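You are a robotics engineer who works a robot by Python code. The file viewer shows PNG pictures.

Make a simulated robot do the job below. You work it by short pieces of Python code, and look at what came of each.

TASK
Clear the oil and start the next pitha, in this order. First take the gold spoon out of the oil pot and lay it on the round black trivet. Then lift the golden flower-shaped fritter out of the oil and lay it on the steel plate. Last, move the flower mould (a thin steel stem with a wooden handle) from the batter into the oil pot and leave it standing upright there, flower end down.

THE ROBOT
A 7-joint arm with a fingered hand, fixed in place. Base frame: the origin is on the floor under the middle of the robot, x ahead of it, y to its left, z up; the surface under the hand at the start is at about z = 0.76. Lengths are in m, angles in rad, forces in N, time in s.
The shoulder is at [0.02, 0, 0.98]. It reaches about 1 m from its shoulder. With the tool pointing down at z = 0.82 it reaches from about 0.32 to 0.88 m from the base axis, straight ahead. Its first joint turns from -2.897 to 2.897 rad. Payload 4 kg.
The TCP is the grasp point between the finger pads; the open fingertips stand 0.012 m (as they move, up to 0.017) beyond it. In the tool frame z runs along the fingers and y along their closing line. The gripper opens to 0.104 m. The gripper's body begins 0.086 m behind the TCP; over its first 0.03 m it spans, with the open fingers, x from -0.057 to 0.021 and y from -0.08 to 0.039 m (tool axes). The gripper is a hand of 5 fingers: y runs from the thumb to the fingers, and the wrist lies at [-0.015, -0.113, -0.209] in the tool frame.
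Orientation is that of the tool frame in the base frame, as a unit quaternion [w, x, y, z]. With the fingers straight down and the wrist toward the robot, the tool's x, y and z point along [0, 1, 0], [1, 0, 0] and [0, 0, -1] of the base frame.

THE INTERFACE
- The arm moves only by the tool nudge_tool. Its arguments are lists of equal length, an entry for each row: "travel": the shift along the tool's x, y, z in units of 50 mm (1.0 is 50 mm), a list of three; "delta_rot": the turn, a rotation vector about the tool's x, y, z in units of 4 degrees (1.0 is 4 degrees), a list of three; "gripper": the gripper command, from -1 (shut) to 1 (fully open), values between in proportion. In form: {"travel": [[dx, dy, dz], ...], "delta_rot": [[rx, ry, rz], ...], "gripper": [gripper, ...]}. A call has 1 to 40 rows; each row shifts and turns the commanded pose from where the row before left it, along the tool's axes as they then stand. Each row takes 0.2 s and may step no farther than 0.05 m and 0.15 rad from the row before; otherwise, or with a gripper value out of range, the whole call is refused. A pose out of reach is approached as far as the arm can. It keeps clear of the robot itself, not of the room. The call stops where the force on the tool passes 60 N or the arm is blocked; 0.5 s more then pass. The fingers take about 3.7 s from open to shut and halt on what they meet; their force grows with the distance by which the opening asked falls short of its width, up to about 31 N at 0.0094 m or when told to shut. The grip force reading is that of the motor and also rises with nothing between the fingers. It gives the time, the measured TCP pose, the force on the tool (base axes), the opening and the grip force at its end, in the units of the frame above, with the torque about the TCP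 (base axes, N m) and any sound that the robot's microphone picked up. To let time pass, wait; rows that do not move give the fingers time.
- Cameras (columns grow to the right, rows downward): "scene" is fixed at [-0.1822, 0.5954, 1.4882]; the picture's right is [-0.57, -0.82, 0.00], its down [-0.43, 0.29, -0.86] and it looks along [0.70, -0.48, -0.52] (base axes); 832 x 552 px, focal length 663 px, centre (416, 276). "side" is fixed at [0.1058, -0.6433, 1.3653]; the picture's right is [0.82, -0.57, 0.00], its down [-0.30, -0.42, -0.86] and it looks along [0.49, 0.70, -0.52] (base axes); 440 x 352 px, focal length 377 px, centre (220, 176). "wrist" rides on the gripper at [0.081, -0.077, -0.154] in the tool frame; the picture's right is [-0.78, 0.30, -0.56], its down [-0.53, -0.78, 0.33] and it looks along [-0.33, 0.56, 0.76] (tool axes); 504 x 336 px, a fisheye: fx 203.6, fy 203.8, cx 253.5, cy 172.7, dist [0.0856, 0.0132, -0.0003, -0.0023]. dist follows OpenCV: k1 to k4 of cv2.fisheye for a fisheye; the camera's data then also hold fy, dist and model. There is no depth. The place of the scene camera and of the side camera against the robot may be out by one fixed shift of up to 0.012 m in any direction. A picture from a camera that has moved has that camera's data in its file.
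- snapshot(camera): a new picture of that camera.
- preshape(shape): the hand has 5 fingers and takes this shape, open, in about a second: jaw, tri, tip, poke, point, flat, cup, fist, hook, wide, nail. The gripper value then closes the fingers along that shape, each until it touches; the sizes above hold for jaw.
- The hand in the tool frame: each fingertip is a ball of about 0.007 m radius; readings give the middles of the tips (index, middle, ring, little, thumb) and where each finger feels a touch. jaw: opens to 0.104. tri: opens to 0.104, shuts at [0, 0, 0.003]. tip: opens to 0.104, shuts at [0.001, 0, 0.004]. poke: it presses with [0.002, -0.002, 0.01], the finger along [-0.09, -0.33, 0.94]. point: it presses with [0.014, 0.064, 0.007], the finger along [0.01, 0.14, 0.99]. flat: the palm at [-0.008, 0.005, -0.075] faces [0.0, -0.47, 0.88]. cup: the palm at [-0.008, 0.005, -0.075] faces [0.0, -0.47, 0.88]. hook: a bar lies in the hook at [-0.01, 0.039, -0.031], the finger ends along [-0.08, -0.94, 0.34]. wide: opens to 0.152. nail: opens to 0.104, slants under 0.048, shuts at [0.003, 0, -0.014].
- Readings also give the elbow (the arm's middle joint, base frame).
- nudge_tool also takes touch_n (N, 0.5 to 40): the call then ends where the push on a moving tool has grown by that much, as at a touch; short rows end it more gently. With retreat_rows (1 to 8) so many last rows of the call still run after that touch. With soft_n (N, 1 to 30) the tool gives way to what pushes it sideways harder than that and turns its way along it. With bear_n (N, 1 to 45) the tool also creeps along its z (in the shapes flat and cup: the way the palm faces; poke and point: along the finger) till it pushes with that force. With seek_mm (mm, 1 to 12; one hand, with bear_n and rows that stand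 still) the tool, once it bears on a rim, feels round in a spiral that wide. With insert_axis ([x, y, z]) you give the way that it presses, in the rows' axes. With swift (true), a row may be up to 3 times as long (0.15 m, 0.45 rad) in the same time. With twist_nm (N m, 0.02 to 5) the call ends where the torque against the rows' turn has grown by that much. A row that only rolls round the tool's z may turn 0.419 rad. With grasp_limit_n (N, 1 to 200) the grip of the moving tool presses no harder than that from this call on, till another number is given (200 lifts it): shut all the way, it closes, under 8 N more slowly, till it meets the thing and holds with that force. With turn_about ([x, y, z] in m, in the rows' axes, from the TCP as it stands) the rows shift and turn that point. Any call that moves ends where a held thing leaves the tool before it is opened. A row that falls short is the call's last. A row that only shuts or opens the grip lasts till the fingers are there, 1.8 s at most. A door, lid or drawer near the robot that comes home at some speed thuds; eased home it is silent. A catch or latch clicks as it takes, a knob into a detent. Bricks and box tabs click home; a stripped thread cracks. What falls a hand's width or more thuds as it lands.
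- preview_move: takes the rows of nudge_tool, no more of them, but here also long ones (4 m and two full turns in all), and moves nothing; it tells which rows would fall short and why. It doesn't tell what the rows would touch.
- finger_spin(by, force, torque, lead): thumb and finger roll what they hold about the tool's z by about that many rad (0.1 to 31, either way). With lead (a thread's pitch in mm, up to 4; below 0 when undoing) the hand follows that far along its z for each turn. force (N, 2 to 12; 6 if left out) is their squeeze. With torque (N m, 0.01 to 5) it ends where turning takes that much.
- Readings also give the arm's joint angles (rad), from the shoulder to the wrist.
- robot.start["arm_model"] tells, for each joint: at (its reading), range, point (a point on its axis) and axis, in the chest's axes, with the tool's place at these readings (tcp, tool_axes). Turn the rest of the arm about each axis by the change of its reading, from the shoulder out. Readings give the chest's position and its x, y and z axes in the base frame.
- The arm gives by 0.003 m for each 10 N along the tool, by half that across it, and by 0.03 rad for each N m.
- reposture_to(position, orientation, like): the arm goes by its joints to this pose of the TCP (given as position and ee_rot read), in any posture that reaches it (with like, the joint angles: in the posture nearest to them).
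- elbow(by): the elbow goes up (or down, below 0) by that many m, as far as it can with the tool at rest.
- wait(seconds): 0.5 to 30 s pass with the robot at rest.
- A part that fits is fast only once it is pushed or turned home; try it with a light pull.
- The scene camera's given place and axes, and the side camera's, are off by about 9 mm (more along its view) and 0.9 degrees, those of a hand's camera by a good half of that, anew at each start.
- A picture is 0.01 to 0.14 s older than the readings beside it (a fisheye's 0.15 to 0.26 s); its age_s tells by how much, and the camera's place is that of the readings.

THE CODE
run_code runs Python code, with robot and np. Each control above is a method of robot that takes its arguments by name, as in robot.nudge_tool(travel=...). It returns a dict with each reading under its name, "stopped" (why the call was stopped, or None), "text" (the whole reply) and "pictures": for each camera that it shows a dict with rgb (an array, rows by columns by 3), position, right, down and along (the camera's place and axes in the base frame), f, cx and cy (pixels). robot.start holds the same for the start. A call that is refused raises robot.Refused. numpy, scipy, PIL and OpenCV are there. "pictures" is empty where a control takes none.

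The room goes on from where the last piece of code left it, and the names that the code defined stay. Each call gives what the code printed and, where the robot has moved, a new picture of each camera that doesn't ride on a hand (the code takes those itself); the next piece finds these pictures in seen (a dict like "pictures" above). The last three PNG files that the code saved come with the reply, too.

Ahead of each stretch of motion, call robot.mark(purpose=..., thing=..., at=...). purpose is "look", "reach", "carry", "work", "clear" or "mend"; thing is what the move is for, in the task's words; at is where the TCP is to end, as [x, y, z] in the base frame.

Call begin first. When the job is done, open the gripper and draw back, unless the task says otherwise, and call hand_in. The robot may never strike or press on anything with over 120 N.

Request:
begin()

```text
The code runs in /workdir/runs/start0.
time: 0.0
position: [0.394, -0.1762, 1.2092]
ee_rot: [0.0, 0.707, 0.707, 0.0]
ft_force: [0.7, 0.2, -0.8]
torque: [-0.01, -0.01, 0.0]
finger_gap: 0.1035
gripper_force: 0.1
shape: jaw
fingertips: [[0.0058, 0.058, 0.0034], [-0.0113, 0.0591, 0.004], [-0.0281, 0.0591, 0.001], [-0.0429, 0.0572, -0.0193], [-0.0003, -0.0592, 0.002]]
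joint angles: [-0.518, -0.255, -0.89, 1.541, 0.052, 1.164, -0.422]
elbow: [-0.0608, -0.0475, 1.3481]
chest position: [-0.0004, 0.0, 0.98]
chest axes: [[1.0, -0.0002, 0.0], [0.0002, 1.0, 0.0], [0.0, 0.0, 1.0]]
at 0 s; pictures: scene, side
```

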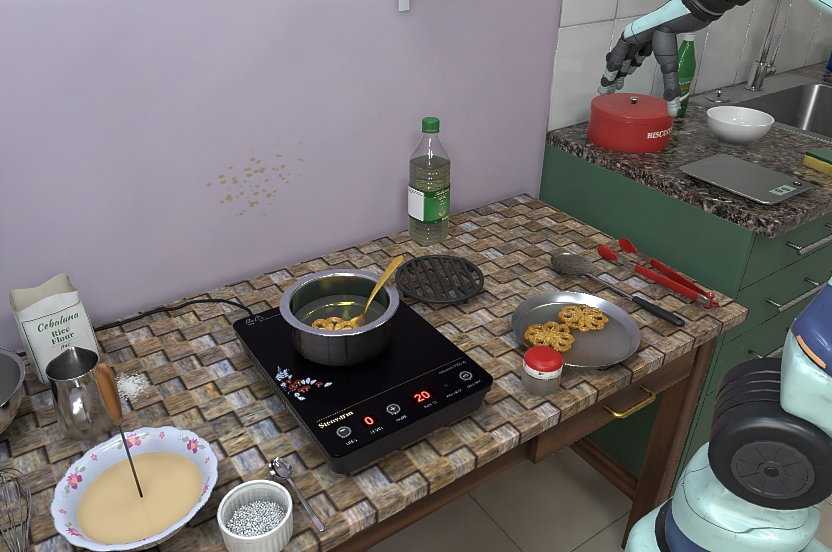

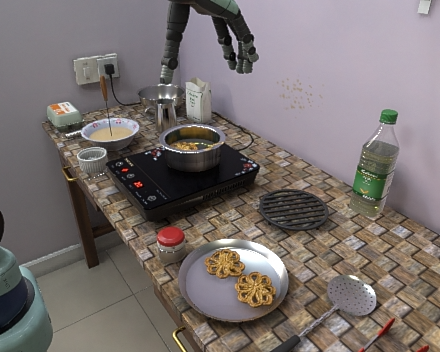

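```python
from PIL import Image
import cv2
print(robot.start.keys())
print(robot.start['arm_model'])
P=robot.start['pictures']
for k,v in P.items(): print(k,{a:b for a,b in v.items() if a!='rgb'})
def crop(p,box,s,name):
    im=Image.fromarray(np.asarray(p['rgb']).astype(np.uint8)).crop(box)
    im=im.resize((int(im.width*s),int(im.height*s)),Image.BICUBIC); im.save(name)
crop(P['scene'],(260,230,500,390),5,'a.png')
crop(P['side'],(70,60,250,200),6,'b.png')
w=robot.snapshot(camera='wrist')
print(w.keys())
pw=w['pictures']['wrist']
print({a:b for a,b in pw.items() if a!='rgb'})
crop(pw,(0,0,504,336),2,'c.png')
```

```text
dict_keys(['stopped', 'text', 'time', 'position', 'ee_rot', 'ft_force', 'torque', 'finger_gap', 'gripper_force', 'shape', 'fingertips', 'joint angles', 'elbow', 'chest position', 'chest axes', 'pictures', 'arm_model'])
{'at': [-0.51924, -0.25499, -0.89064, 1.54095, 0.05306, 1.16361, -0.42237], 'range': [[-2.86234, 2.86234], [-1.46608, 2.05949], [-2.56563, 2.56563], [0.03491, 2.6529], [-2.86234, 2.86234], [-2.00713, 2.00713], [-3.00197, 3.00197]], 'point': [[0.02, 0.0, -0.19], [0.02, 0.0, 0.0], [-0.005, -0.0143, 0.1103], [-0.0632, -0.0476, 0.3677], [0.0471, -0.0934, 0.3905], [0.2815, -0.1907, 0.439], [0.3236, -0.1907, 0.3831]], 'axis': [[0.0, 0.0, -1.0], [-0.4962, 0.8682, 0.0], [-0.2191, -0.1252, 0.9676], [0.3411, 0.9193, 0.1962], [0.9072, -0.3766, 0.1875], [0.3276, 0.912, 0.2469], [0.6017, 0.0001, -0.7987]], 'slides': [False, False, False, False, False, False, False], 'tcp': [0.3949, -0.1757, 0.2297], 'tool_axes': [[0.0002, 1.0, 0.0002], [1.0, -0.0002, -0.0001], [-0.0001, 0.0002, -1.0]]}
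scene {'position': array([-0.1822,  0.5954,  1.4882]), 'right': array([-0.5669, -0.8238,  0.    ]), 'down': array([-0.4269,  0.2938, -0.8552]), 'along': array([ 0.7045, -0.4848, -0.5182]), 'f': 662.9, 'cx': 416.0, 'cy': 276.0, 'age_s': 0.032}
wrist {'position': array([ 0.3176, -0.0955,  1.3629]), 'right': array([ 0.2942, -0.7773,  0.556 ]), 'down': array([-0.7774, -0.5332, -0.334 ]), 'along': array([ 0.556 , -0.3339, -0.7612]), 'f': 203.6, 'cx': 253.5, 'cy': 172.7, 'fy': 203.8, 'dist': array([ 0.0856,  0.0132, -0.0003, -0.0023]), 'model': 'fisheye', 'age_s': 0.217}
side {'position': array([ 0.1058, -0.6433,  1.3653]), 'right': array([ 0.8186, -0.5743,  0.    ]), 'down': array([-0.2976, -0.4242, -0.8553]), 'along': array([ 0.4912,  0.7002, -0.5182]), 'f': 377.3, 'cx': 220.0, 'cy': 176.0, 'age_s': 0.035}
dict_keys(['stopped', 'text', 'taken', 'pictures'])
{'position': array([ 0.3176, -0.0955,  1.3629]), 'right': array([ 0.2942, -0.7773,  0.556 ]), 'down': array([-0.7774, -0.5332, -0.334 ]), 'along': array([ 0.556 , -0.3339, -0.7612]), 'f': 203.6, 'cx': 253.5, 'cy': 172.7, 'fy': 203.8, 'dist': array([ 0.0856,  0.0132, -0.0003, -0.0023]), 'model': 'fisheye', 'age_s': 0.217}
at 0 s; pictures: a.png, b.png, c.png
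```

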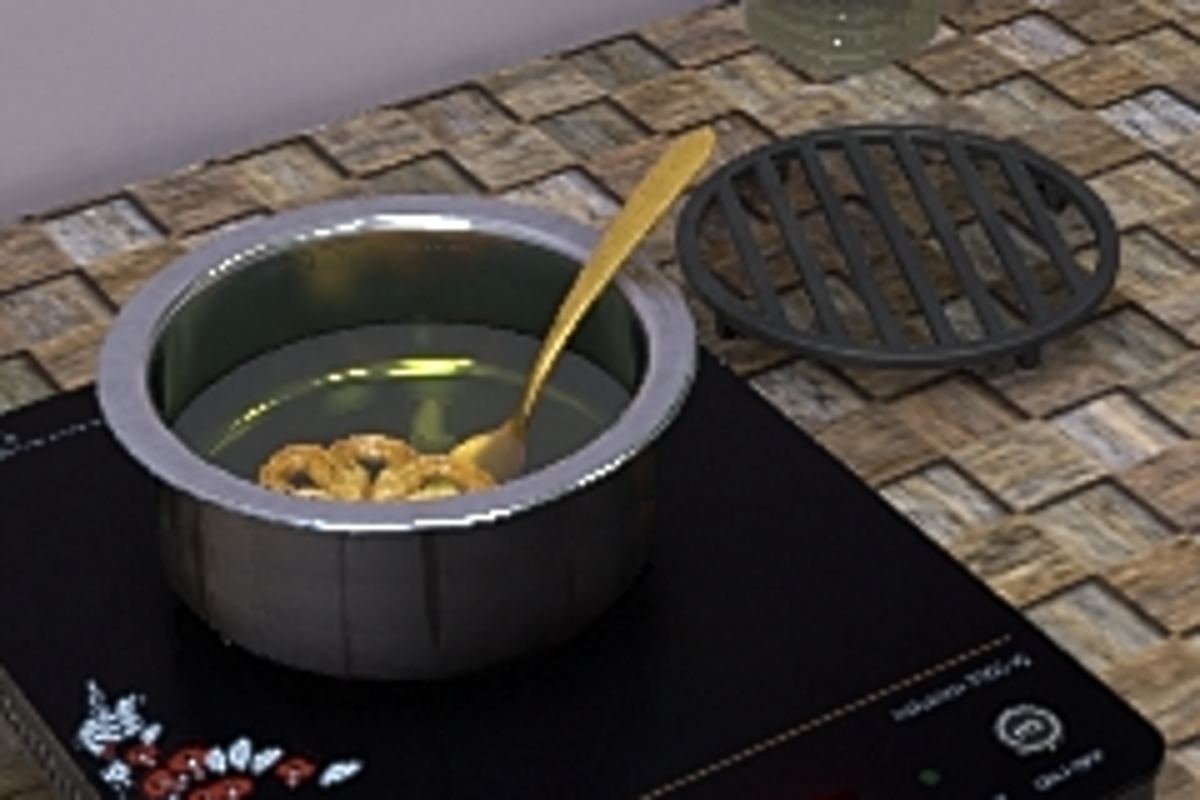

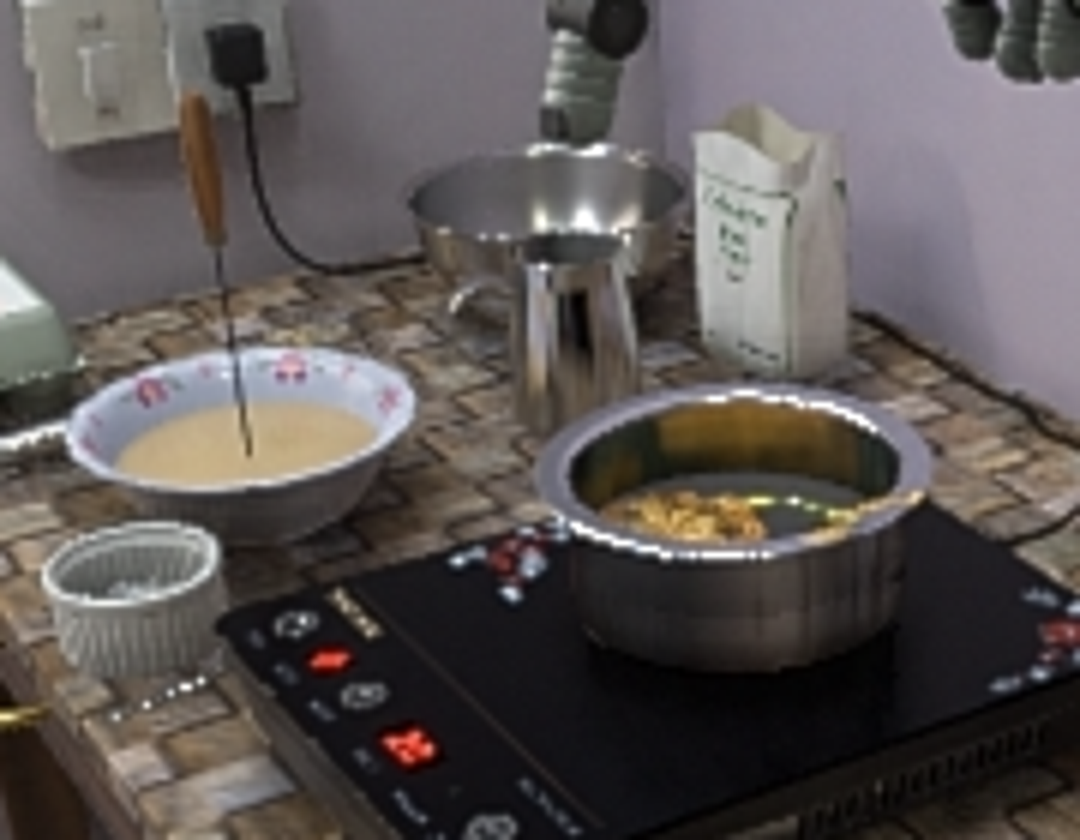

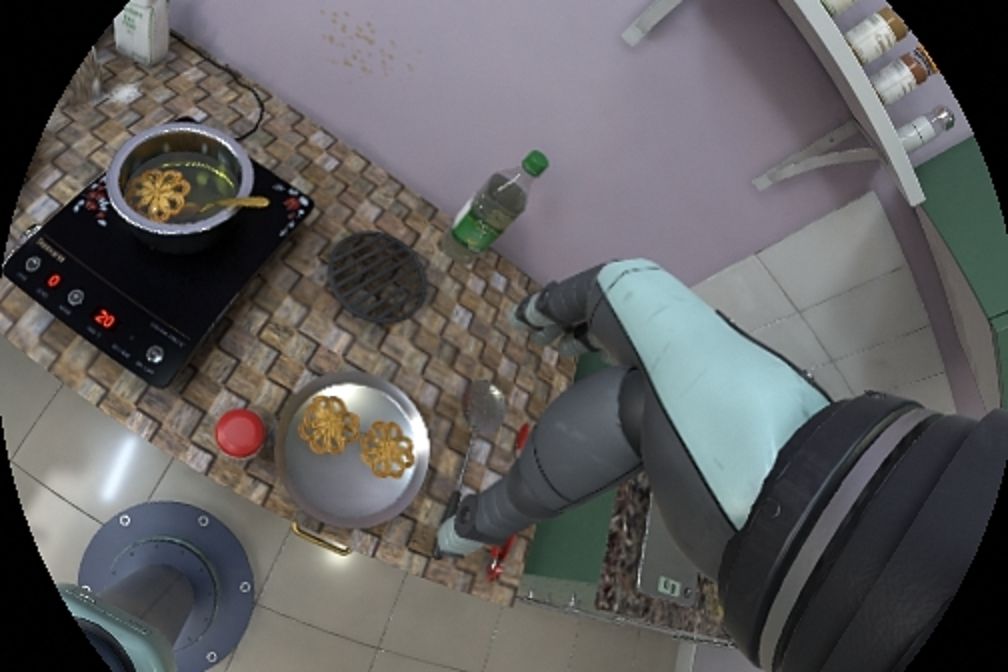

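```python
from scipy.spatial.transform import Rotation as Rot
from scipy.optimize import least_squares
from PIL import ImageDraw
def camR(p): 
    M=np.array([p['right'],p['down'],p['along']],float); U,_,Vt=np.linalg.svd(M); return U@Vt
def ray(p,u,v):
    if p.get('model')=='fisheye':
        x=(u-p['cx'])/p['f']; y=(v-p['cy'])/p['fy']; td=np.hypot(x,y); k=p['dist']; t=td
        for _ in range(20):
            t=t-(t*(1+k[0]*t**2+k[1]*t**4+k[2]*t**6+k[3]*t**8)-td)/(1+3*k[0]*t**2+5*k[1]*t**4+7*k[2]*t**6+9*k[3]*t**8)
        d=np.array([np.sin(t)*x/td,np.sin(t)*y/td,np.cos(t)])
    else:
        d=np.array([(u-p['cx'])/p['f'],(v-p['cy'])/p['f'],1]); d/=np.linalg.norm(d)
    return camR(p).T@d
def proj(p,X):
    X=np.asarray(X,float); c=(X-p['position'])@camR(p).T
    if p.get('model')=='fisheye':
        r=np.hypot(c[...,0],c[...,1]); t=np.arctan2(r,c[...,2]); k=p['dist']
        td=t*(1+k[0]*t**2+k[1]*t**4+k[2]*t**6+k[3]*t**8)
        return np.stack([p['cx']+p['f']*td*c[...,0]/r,p['cy']+p['fy']*td*c[...,1]/r],-1)
    return np.stack([p['cx']+p['f']*c[...,0]/c[...,2],p['cy']+p['f']*c[...,1]/c[...,2]],-1)
def onz(p,u,v,z):
    d=ray(p,u,v); return p['position']+d*(z-p['position'][2])/d[2]
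def tri(obs):
    A=np.zeros((3,3));b=np.zeros(3)
    for p,u,v in obs:
        d=ray(p,u,v);M=np.eye(3)-np.outer(d,d);A+=M;b+=M@p['position']
    X=np.linalg.solve(A,b)
    return X.round(4),[ (proj(p,X)-[u,v]).round(1) for p,u,v in obs]
def gcrop(p,box,s,name,pts=None,step=10):
    im=Image.fromarray(np.asarray(p['rgb']).astype(np.uint8)).crop(box)
    im=im.resize((int(im.width*s),int(im.height*s)),Image.BICUBIC); d=ImageDraw.Draw(im)
    for u in range((box[0]//step+1)*step,box[2],step):
        x=(u-box[0])*s; d.line([(x,0),(x,8)],fill='yellow'); d.text((x+2,8),str(u),fill='yellow')
    for v in range((box[1]//step+1)*step,box[3],step):
        y=(v-box[1])*s; d.line([(0,y),(8,y)],fill='yellow'); d.text((10,y-4),str(v),fill='yellow')
    if pts is not None:
        for q in proj(p,np.array(pts)):
            x=(q[0]-box[0])*s;y=(q[1]-box[1])*s; d.ellipse([x-2,y-2,x+2,y+2],fill='cyan')
    im.save(name)
S0,D0,W0=P['scene'],P['side'],pw
gcrop(W0,(30,40,170,140),8,'a.png')
gcrop(W0,(90,100,270,280),6,'b.png')
gcrop(D0,(140,170,400,340),4.5,'c.png')
```

```text
at 0 s; pictures: a.png, b.png, c.png
```

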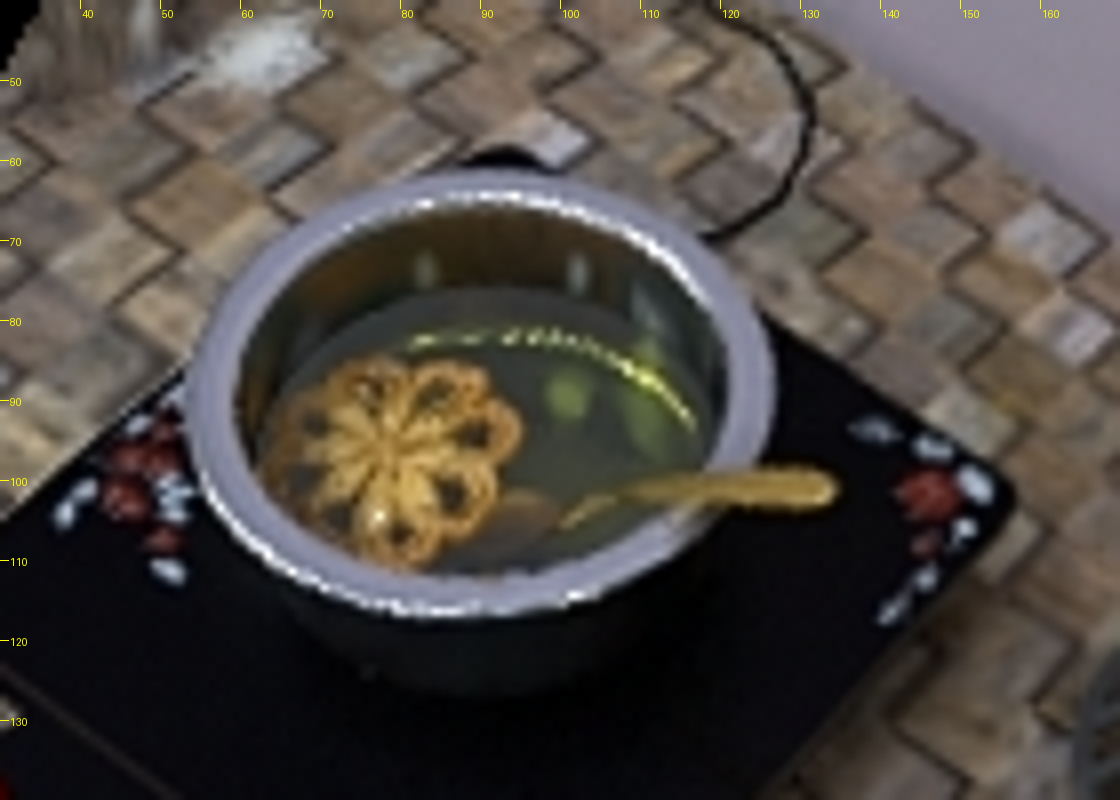

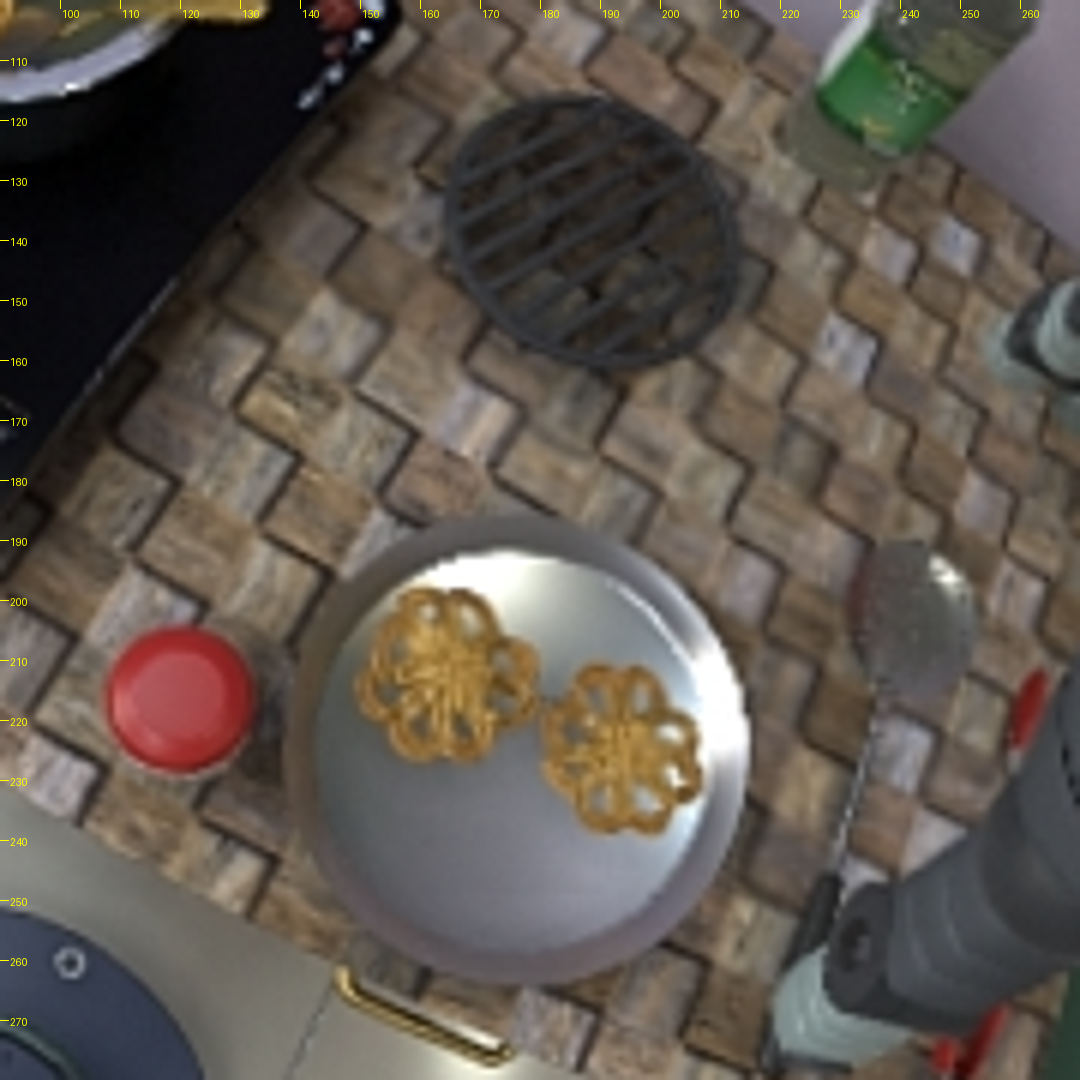

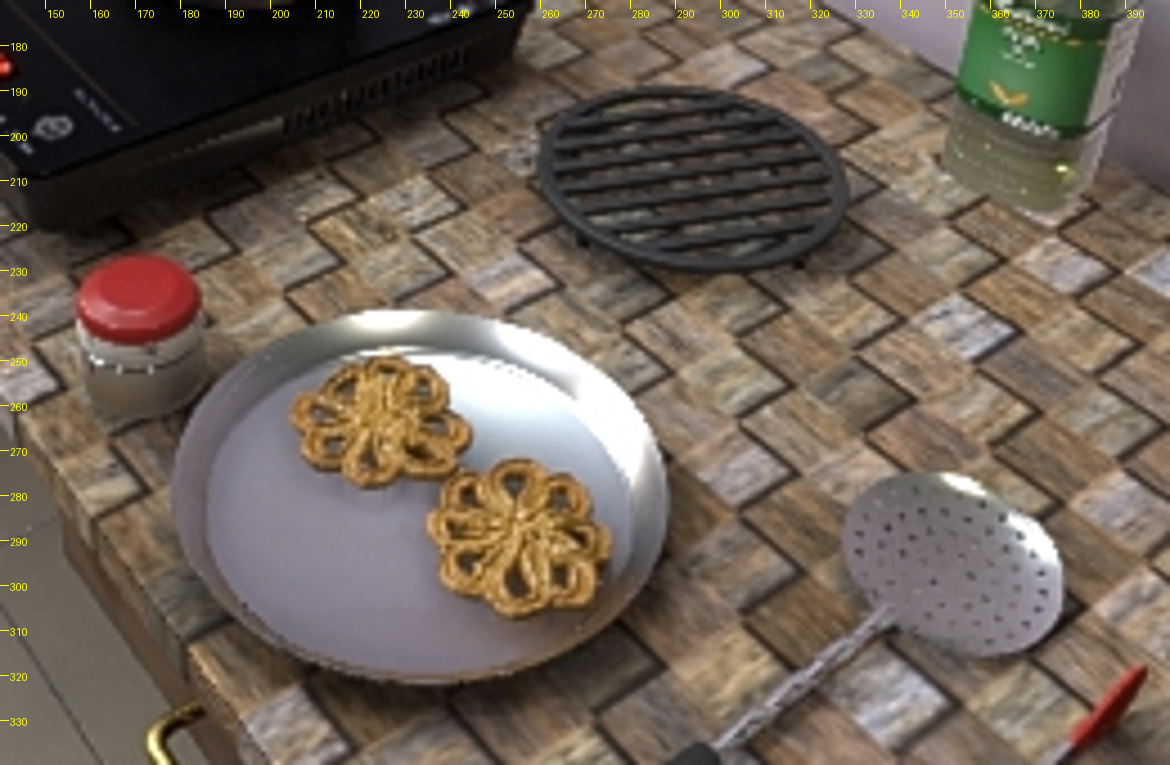

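```python
gcrop(S0,(380,230,700,410),4,'a.png')
gcrop(S0,(30,340,310,552),4.5,'b.png')
gcrop(S0,(220,290,510,490),4.5,'c.png')
```

```text
at 0 s; pictures: a.png, b.png, c.png
```

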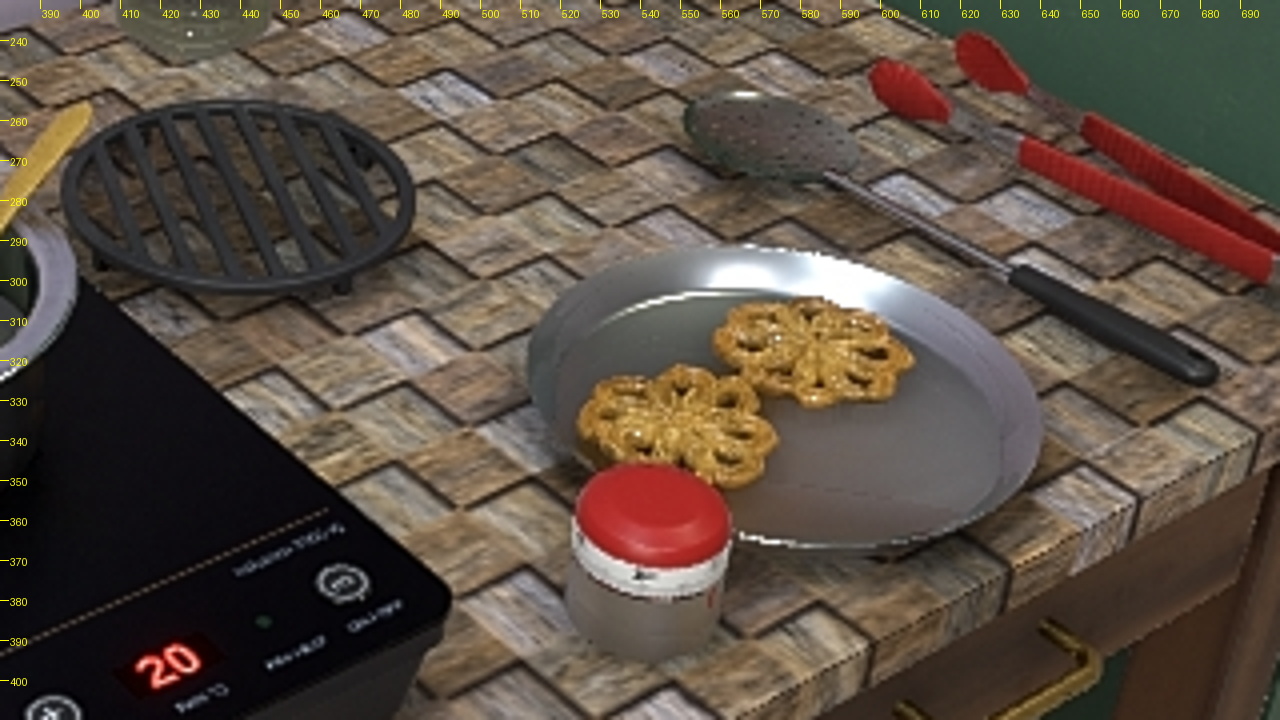

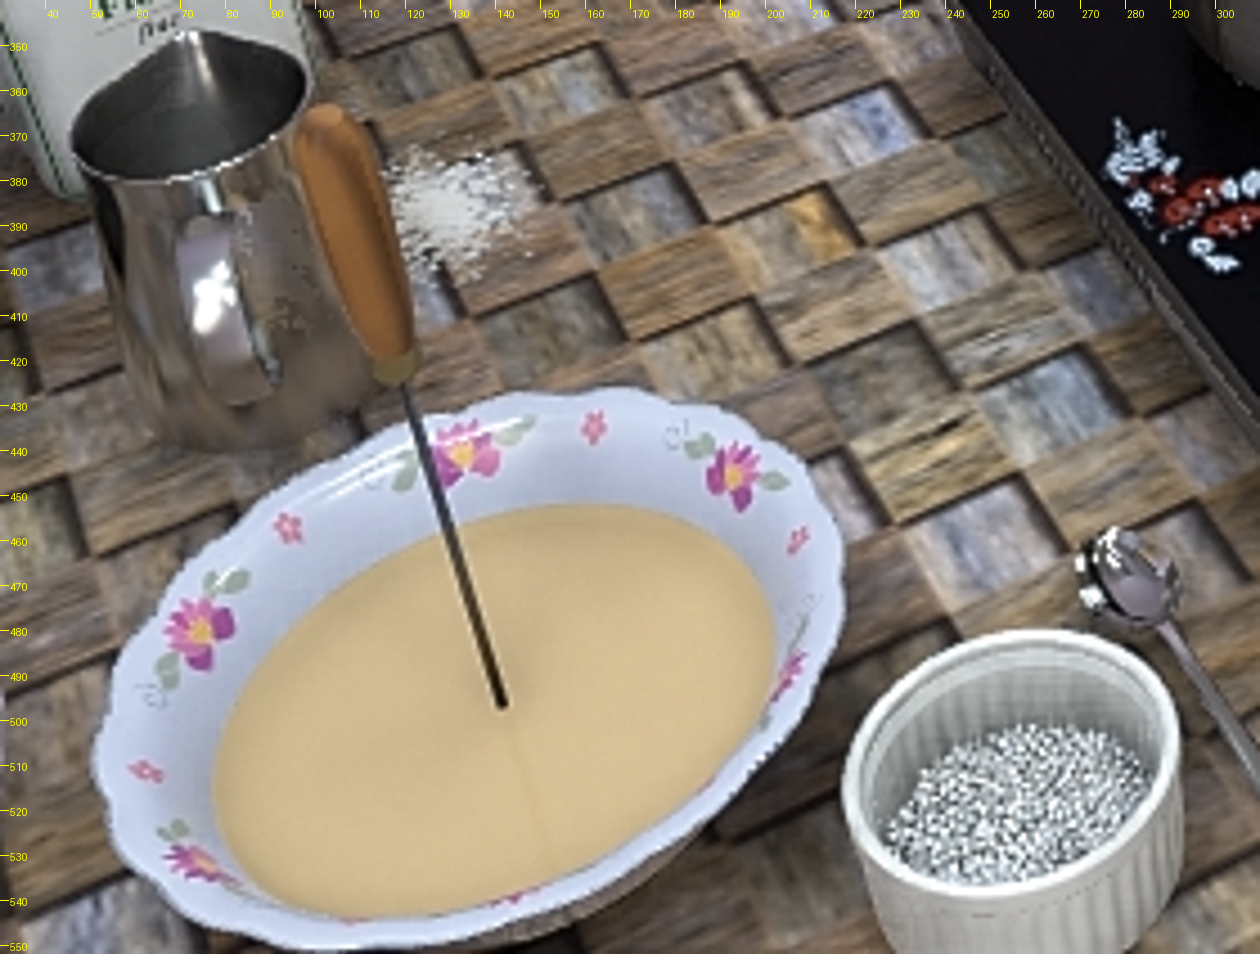

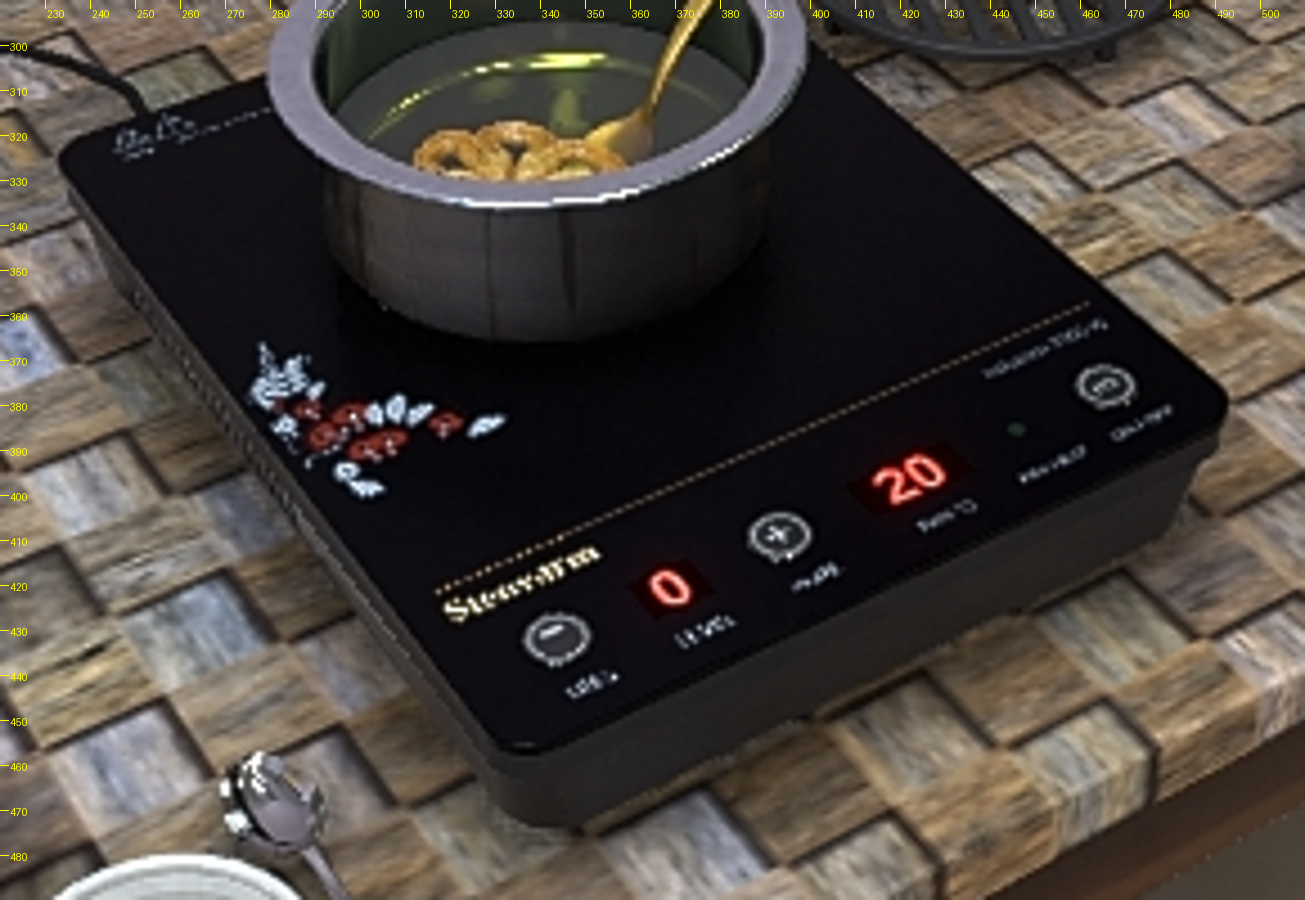

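```python
def ortho(p,z,x0=0.2,x1=0.85,y0=-0.55,y1=0.65,res=0.001):
    xs=np.arange(x1,x0,-res); ys=np.arange(y1,y0,-res)
    X,Y=np.meshgrid(xs,ys,indexing='ij'); G=np.stack([X,Y,np.full_like(X,z)],-1)
    uv=proj(p,G).astype(np.float32)-0.5
    return cv2.remap(np.asarray(p['rgb']).astype(np.uint8),uv[...,0],uv[...,1],cv2.INTER_CUBIC)
for p,n in zip((S0,D0,W0),'abc'): Image.fromarray(ortho(p,0.76)).save(n+'.png')
```

```text
at 0 s; pictures: a.png, b.png, c.png
```

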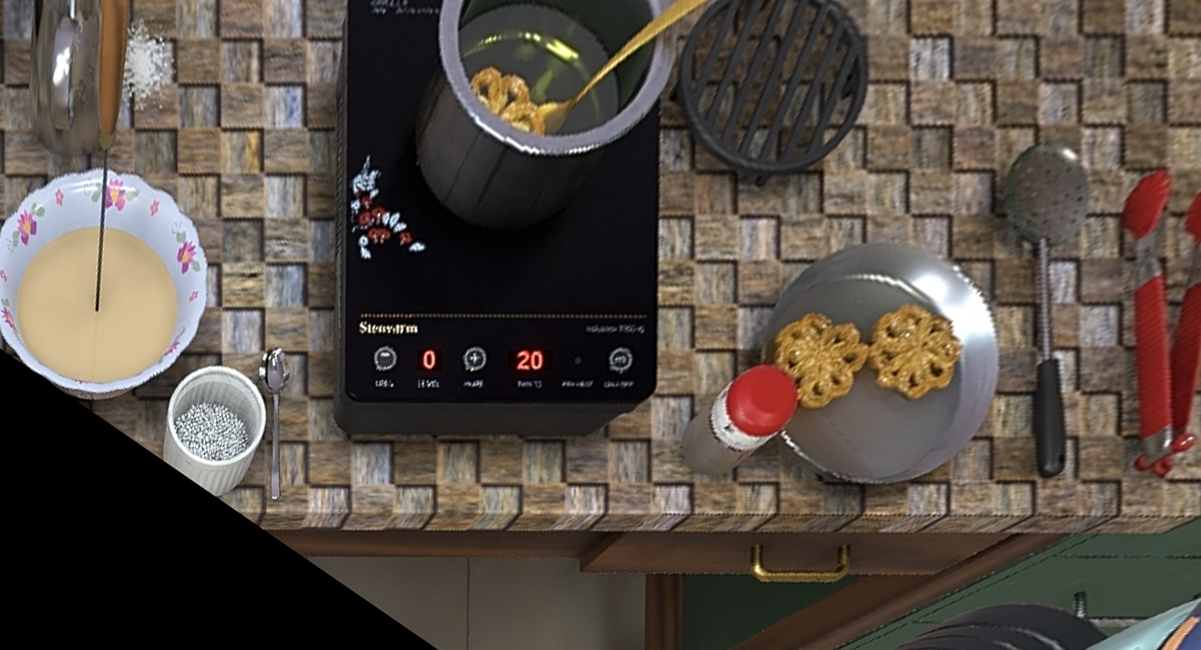

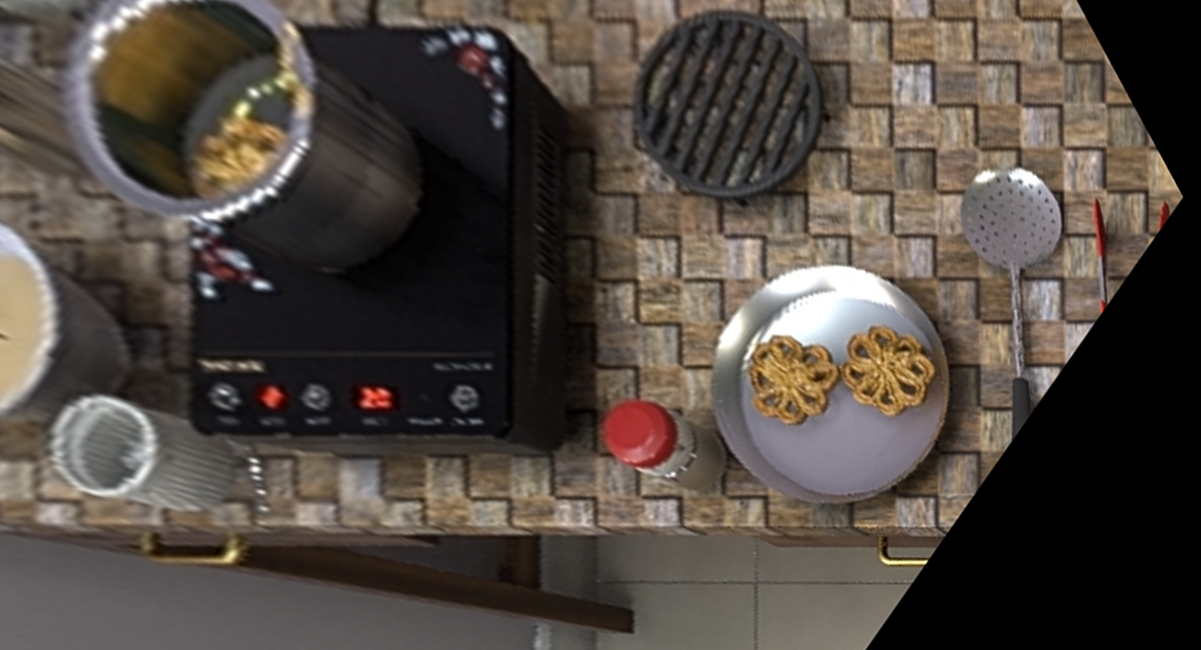

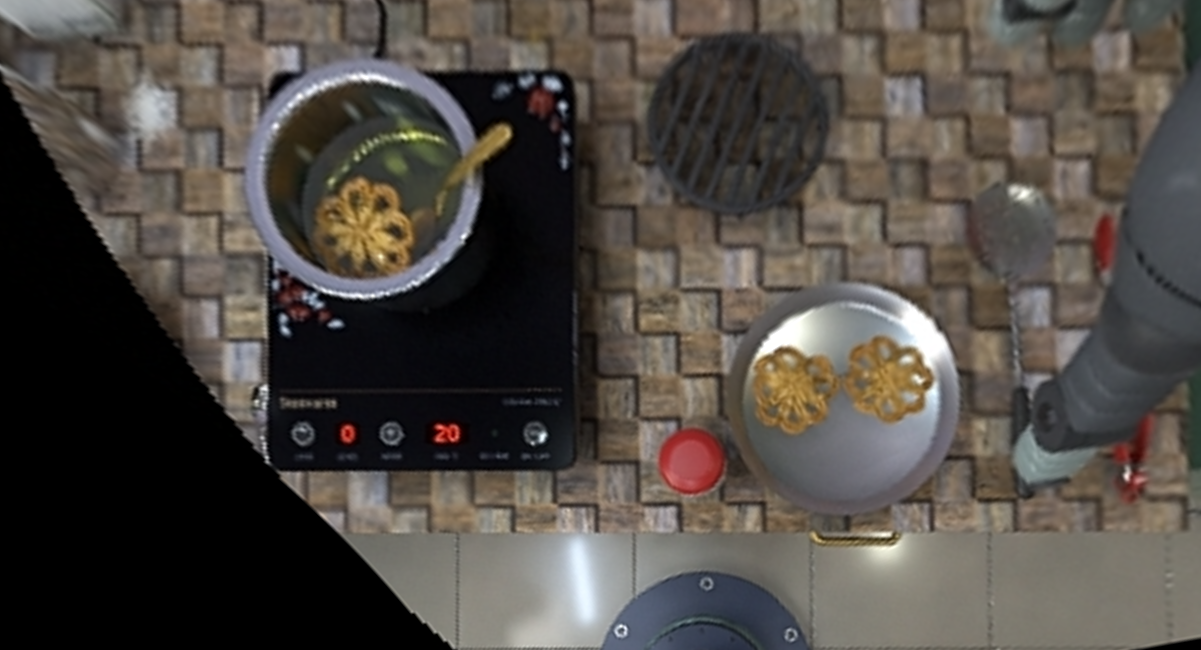

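```python
def Rof(r): q=r['ee_rot']; return Rot.from_quat([q[1],q[2],q[3],q[0]]).as_matrix()
def tipsW(r): return np.array(r['position'])+np.array(r['fingertips'])@Rof(r).T
T=tipsW(robot.start); print(T)
gcrop(S0,(580,20,720,130),8,'a.png',T)
gcrop(D0,(145,10,275,100),8,'b.png',T)
gcrop(W0,(200,120,330,300),6,'c.png',T)
```

```text
[[ 0.452  -0.1704  1.2058]
 [ 0.4531 -0.1875  1.2052]
 [ 0.4531 -0.2043  1.2082]
 [ 0.4512 -0.2191  1.2285]
 [ 0.3348 -0.1765  1.2072]]
at 0 s; pictures: a.png, b.png, c.png
```

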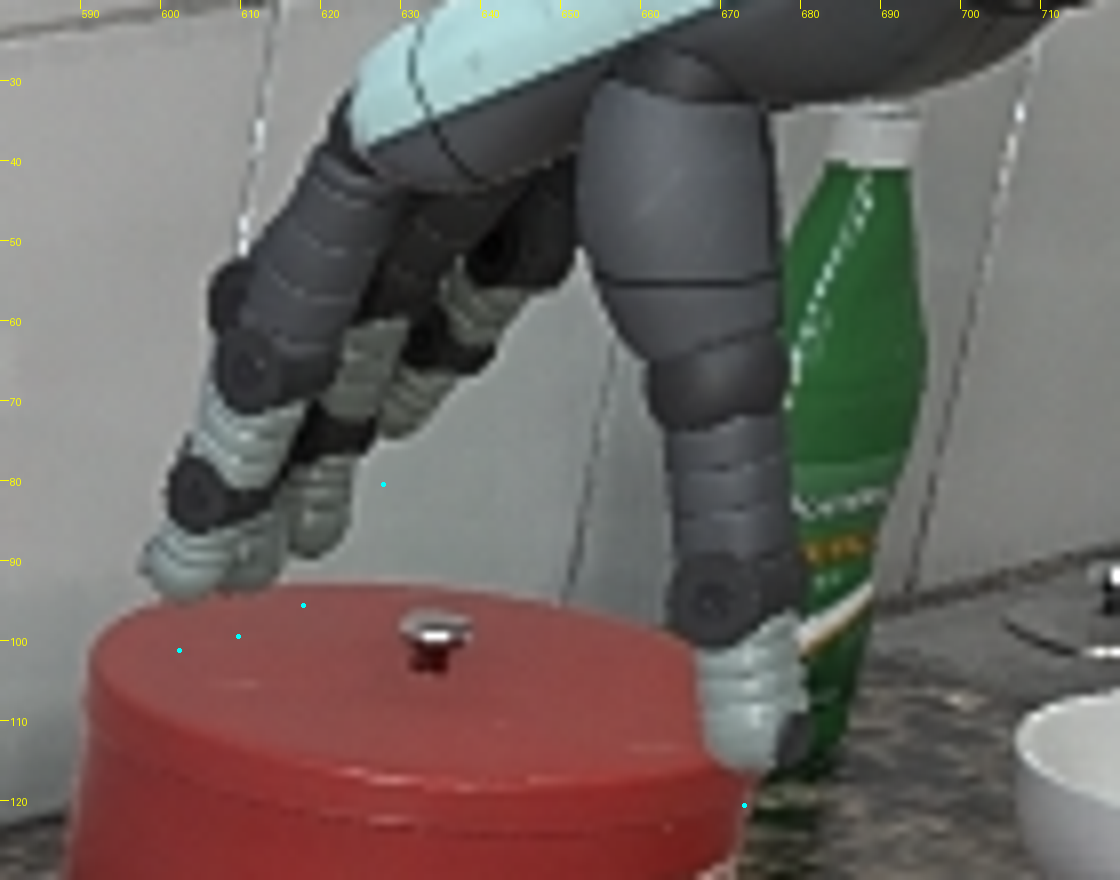

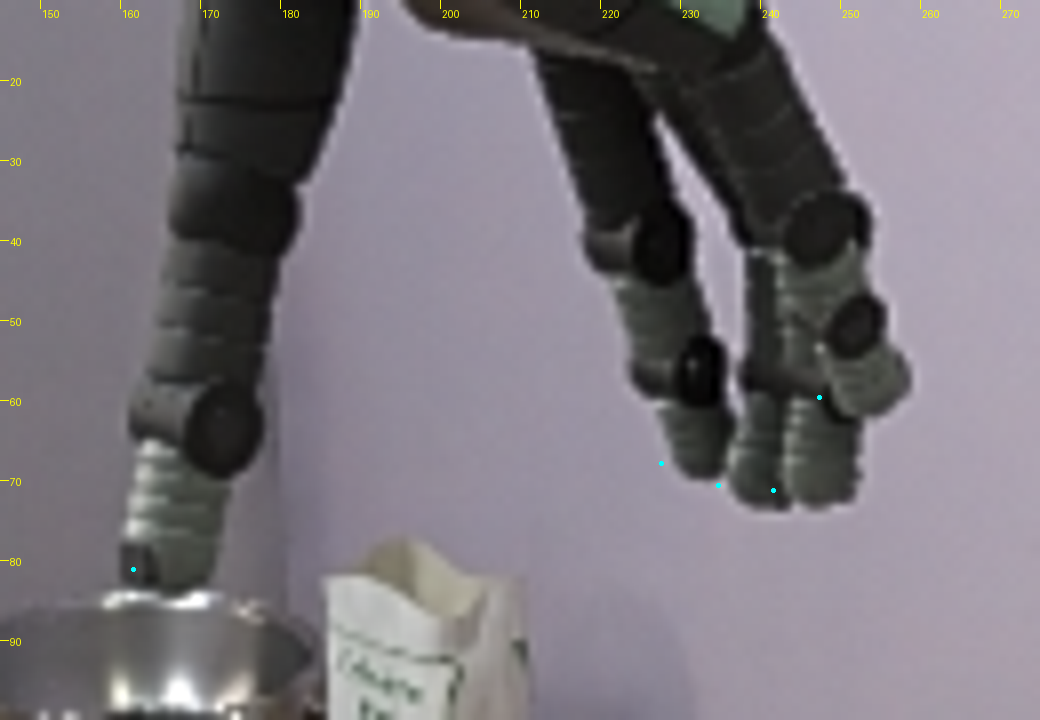

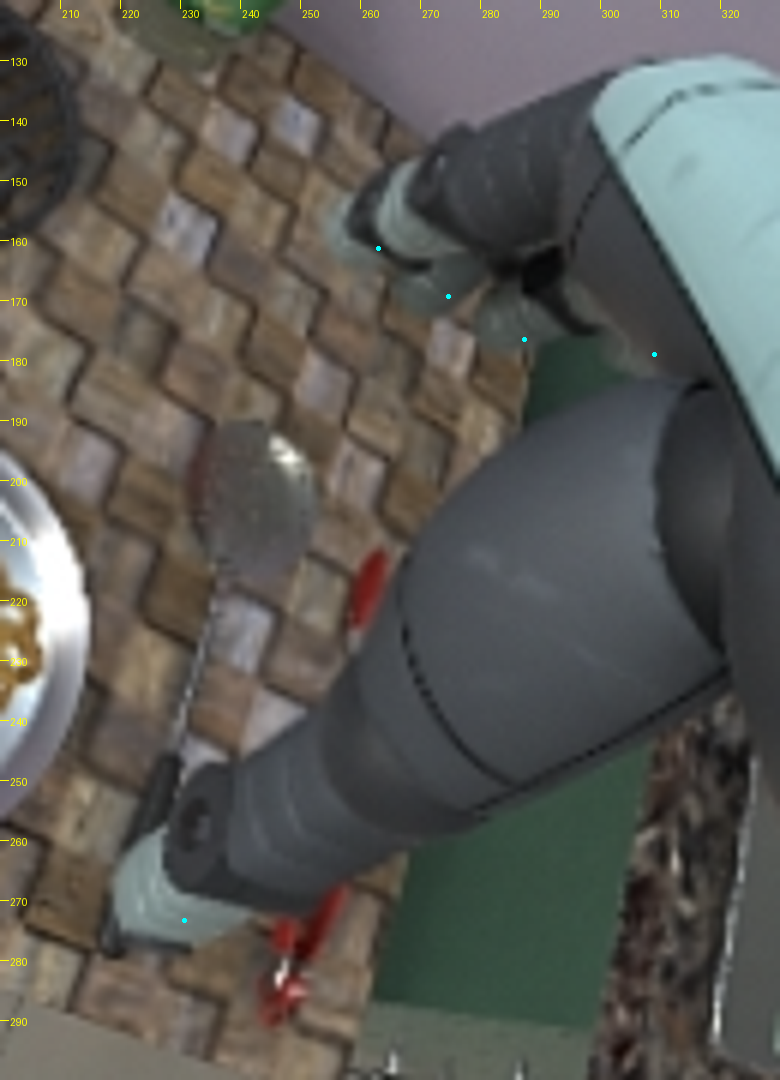

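```python
def adj(p,x):
    R=camR(p); q=dict(p); q['position']=np.asarray(p['position'])+R.T@x[:3]
    R2=Rot.from_rotvec(x[3:6]).as_matrix()@R; q['right'],q['down'],q['along']=R2; return q
V={'S':(S0,0),'D':(D0,1),'W0':(W0,2)}
pts=[
 dict(S=(465.8,375.8),D=(151.8,198.2),W0=(77.5,177.2)),
 dict(S=(422,396.7),D=(138,184.3),W0=(52.5,159.3)),
 dict(S=(368.7,420.7),D=(125,170.2),W0=(27,140.3)),
 dict(S=(393.3,409.2),D=(130.5,175.9),W0=(37.7,148.6)),
 dict(S=(343.8,432),D=(119.2,164.2),W0=(16.7,132)),
 dict(S=(543.5,355.7),D=(170.7,234),W0=(119.7,216.7)),
 dict(S=(549.8,335.5),D=(224.7,262.8),W0=(164.5,212.5)),
 dict(S=(583.5,316.5),D=(255.3,288.5),W0=(193.7,224.5)),
 dict(S=(430.5,120.5),D=(388.5,112),W0=(268.5,79.5)),
 dict(S=(402.2,256),D=(223.7,142.5),W0=(134.7,101.1)),
]
known=[('S',T[4],(672.5,111)),('S',T[0],(602.5,90.3)),('S',T[2],(619,85.3)),('S',T[3],(630,70.3)),
       ('D',T[4],(166,79)),('D',T[0],(232.5,65.7)),('D',T[1],(240.3,69.2)),('D',T[2],(247.5,69)),('D',T[3],(253.7,57.3)),
       ('W0',T[0],(260,158.5)),('W0',T[4],(227,270.5))]
tex=[]
def BA(x0=None,zprior=(0.76,0.005)):
    def cams(x): return {k:adj(p,x[6*i:6*i+6]) for k,(p,i) in V.items()}
    def res(x):
        C=cams(x); r=[]
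        for i,s in enumerate((1,1,.55)):
            r+=list(x[6*i:6*i+3]/(0.009*s))+list(x[6*i+3:6*i+6]/(0.012*s))
        r.append((x[18]-zprior[0])/zprior[1])
        for o in pts:
            A=np.zeros((3,3));b=np.zeros(3)
            for k,uv in o.items():
                d=ray(C[k],*uv);M=np.eye(3)-np.outer(d,d);A+=M;b+=M@C[k]['position']
            X=np.linalg.solve(A,b)
            for k,uv in o.items(): r+=list((proj(C[k],X)-uv)/0.6)
        for k,X,uv in known: r+=list((proj(C[k],X)-uv)/1.3)
        for k1,u1,k2,u2 in tex:
            r+=list((proj(C[k2],onz(C[k1],*u1,x[18]))-u2)/0.5)
        return np.array(r)
    if x0 is None: x0=np.r_[np.zeros(18),0.76]
    s=least_squares(res,x0,loss='soft_l1',x_scale=0.01)
    print('rms',np.sqrt(np.mean(s.fun**2)),'\n',s.x[:18].reshape(3,6).round(4),s.x[18])
    return s.x,cams(s.x)
xb,C=BA()
def texmatch(k1,k2,C,z,thr=0.8,step=45,h=28,m=12):
    o=[cv2.cvtColor(ortho(C[k],z,0.2,0.95),cv2.COLOR_RGB2GRAY).astype(np.float32) for k in (k1,k2)]
    oc=ortho(C[k1],z,0.2,0.95)
    o2=[cv2.GaussianBlur(a,(0,0),1.8)-cv2.GaussianBlur(a,(0,0),14) for a in o]
    out=[]
    for i in range(h+m,590,step):
        for j in range(h+m,1200-h-m,step):
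            t=o2[0][i-h:i+h+1,j-h:j+h+1]
            if min((a[i-h:i+h+1,j-h:j+h+1]<25).mean()*-1 for a in o)<-0.03: continue
            r=cv2.matchTemplate(o2[1][i-h-m:i+h+m+1,j-h-m:j+h+m+1],t,cv2.TM_CCOEFF_NORMED)
            a,b=np.unravel_index(r.argmax(),r.shape)
            if r.max()<thr or a in(0,2*m) or b in (0,2*m): continue
            da=0.5*(r[a-1,b]-r[a+1,b])/(r[a-1,b]-2*r[a,b]+r[a+1,b]); db=0.5*(r[a,b-1]-r[a,b+1])/(r[a,b-1]-2*r[a,b]+r[a,b+1])
            X1=[0.95-i*.001,0.65-j*.001,z];X2=[0.95-(i+a+da-m)*.001,0.65-(j+b+db-m)*.001,z]
            if np.hypot(X1[0]-.45,X1[1]+.195)<.14 or np.hypot(X1[0]-.72,X1[1]+.09)<.11: continue
            out.append((k1,proj(C[k1],X1),k2,proj(C[k2],X2)))
    return out
for a,b in (('S','D'),('S','W0'),('D','W0')):
    t=texmatch(a,b,C,xb[18]); print(a,b,len(t)); tex+=t
xb,C=BA(xb)
for o in pts: print(tri([(C[k],*uv) for k,uv in o.items()]))
for k,X,uv in known: print(k,(proj(C[k],X)-uv).round(1))
```

```text
rms 0.40033929831847725 
 [[ 0.0053  0.0012 -0.0002  0.0166  0.0017  0.0118]
 [-0.0077 -0.0054  0.0078  0.0113 -0.0009  0.0019]
 [ 0.0032  0.0024 -0.0023 -0.0022 -0.0011 -0.0038]] 0.76
S D 36
S W0 76
D W0 74
rms 0.315612390611767 
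 [[ 0.0013  0.008   0.0042  0.0084 -0.0011  0.0089]
 [-0.0076 -0.0011  0.0086  0.0035 -0.0012  0.0054]
 [ 0.004   0.0042 -0.0029 -0.0081 -0.0002 -0.008 ]] 0.7602059789302678
(array([0.4083, 0.093 , 0.8267]), [array([ 0.1, -0.1]), array([-0. ,  0.1]), array([-0. , -0.1])])
(array([0.4085, 0.1736, 0.8252]), [array([-0.1, -0.1]), array([ 0.2, -0. ]), array([-0.2,  0.2])])
(array([0.4091, 0.2628, 0.8249]), [array([0.1, 0.2]), array([-0.1, -0.1]), array([ 0.1, -0. ])])
(array([0.4085, 0.2229, 0.8264]), [array([-0.,  0.]), array([-0., -0.]), array([0., 0.])])
(array([0.4088, 0.3024, 0.8258]), [array([0.1, 0.1]), array([ 0.1, -0.1]), array([-0.1,  0.1])])
(array([ 0.3843, -0.0459,  0.8196]), [array([ 0.5, -0. ]), array([-0.4,  0.3]), array([ 0.1, -0.6])])
(array([ 0.4623, -0.1428,  0.7694]), [array([0.3, 0.5]), array([-0.1, -0.3]), array([ 0.3, -0.2])])
(array([ 0.4719, -0.2366,  0.7687]), [array([-0.3,  0.4]), array([-0. , -0.4]), array([0.3, 0.3])])
(array([ 0.8956, -0.1823,  1.0345]), [array([-0.1,  0.2]), array([-0.4,  0.3]), array([ 0.4, -0.2])])
(array([0.6125, 0.0739, 0.9313]), [array([-0.2, -0.3]), array([ 0.1, -0.1]), array([-0.2,  0.3])])
S [ 1.9 -0.6]
S [1.1 0.5]
S [0.2 0.1]
S [-0.6 -0.1]
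D [ 0.3 -0.3]
D [ 0.4 -0. ]
D [ 0.  -0.6]
D [-0.1  0.2]
D [-0.1  0. ]
W0 [-0.8  0.9]
W0 [-0.2 -1.5]
at 0 s; pictures: none, as the robot has not moved
```

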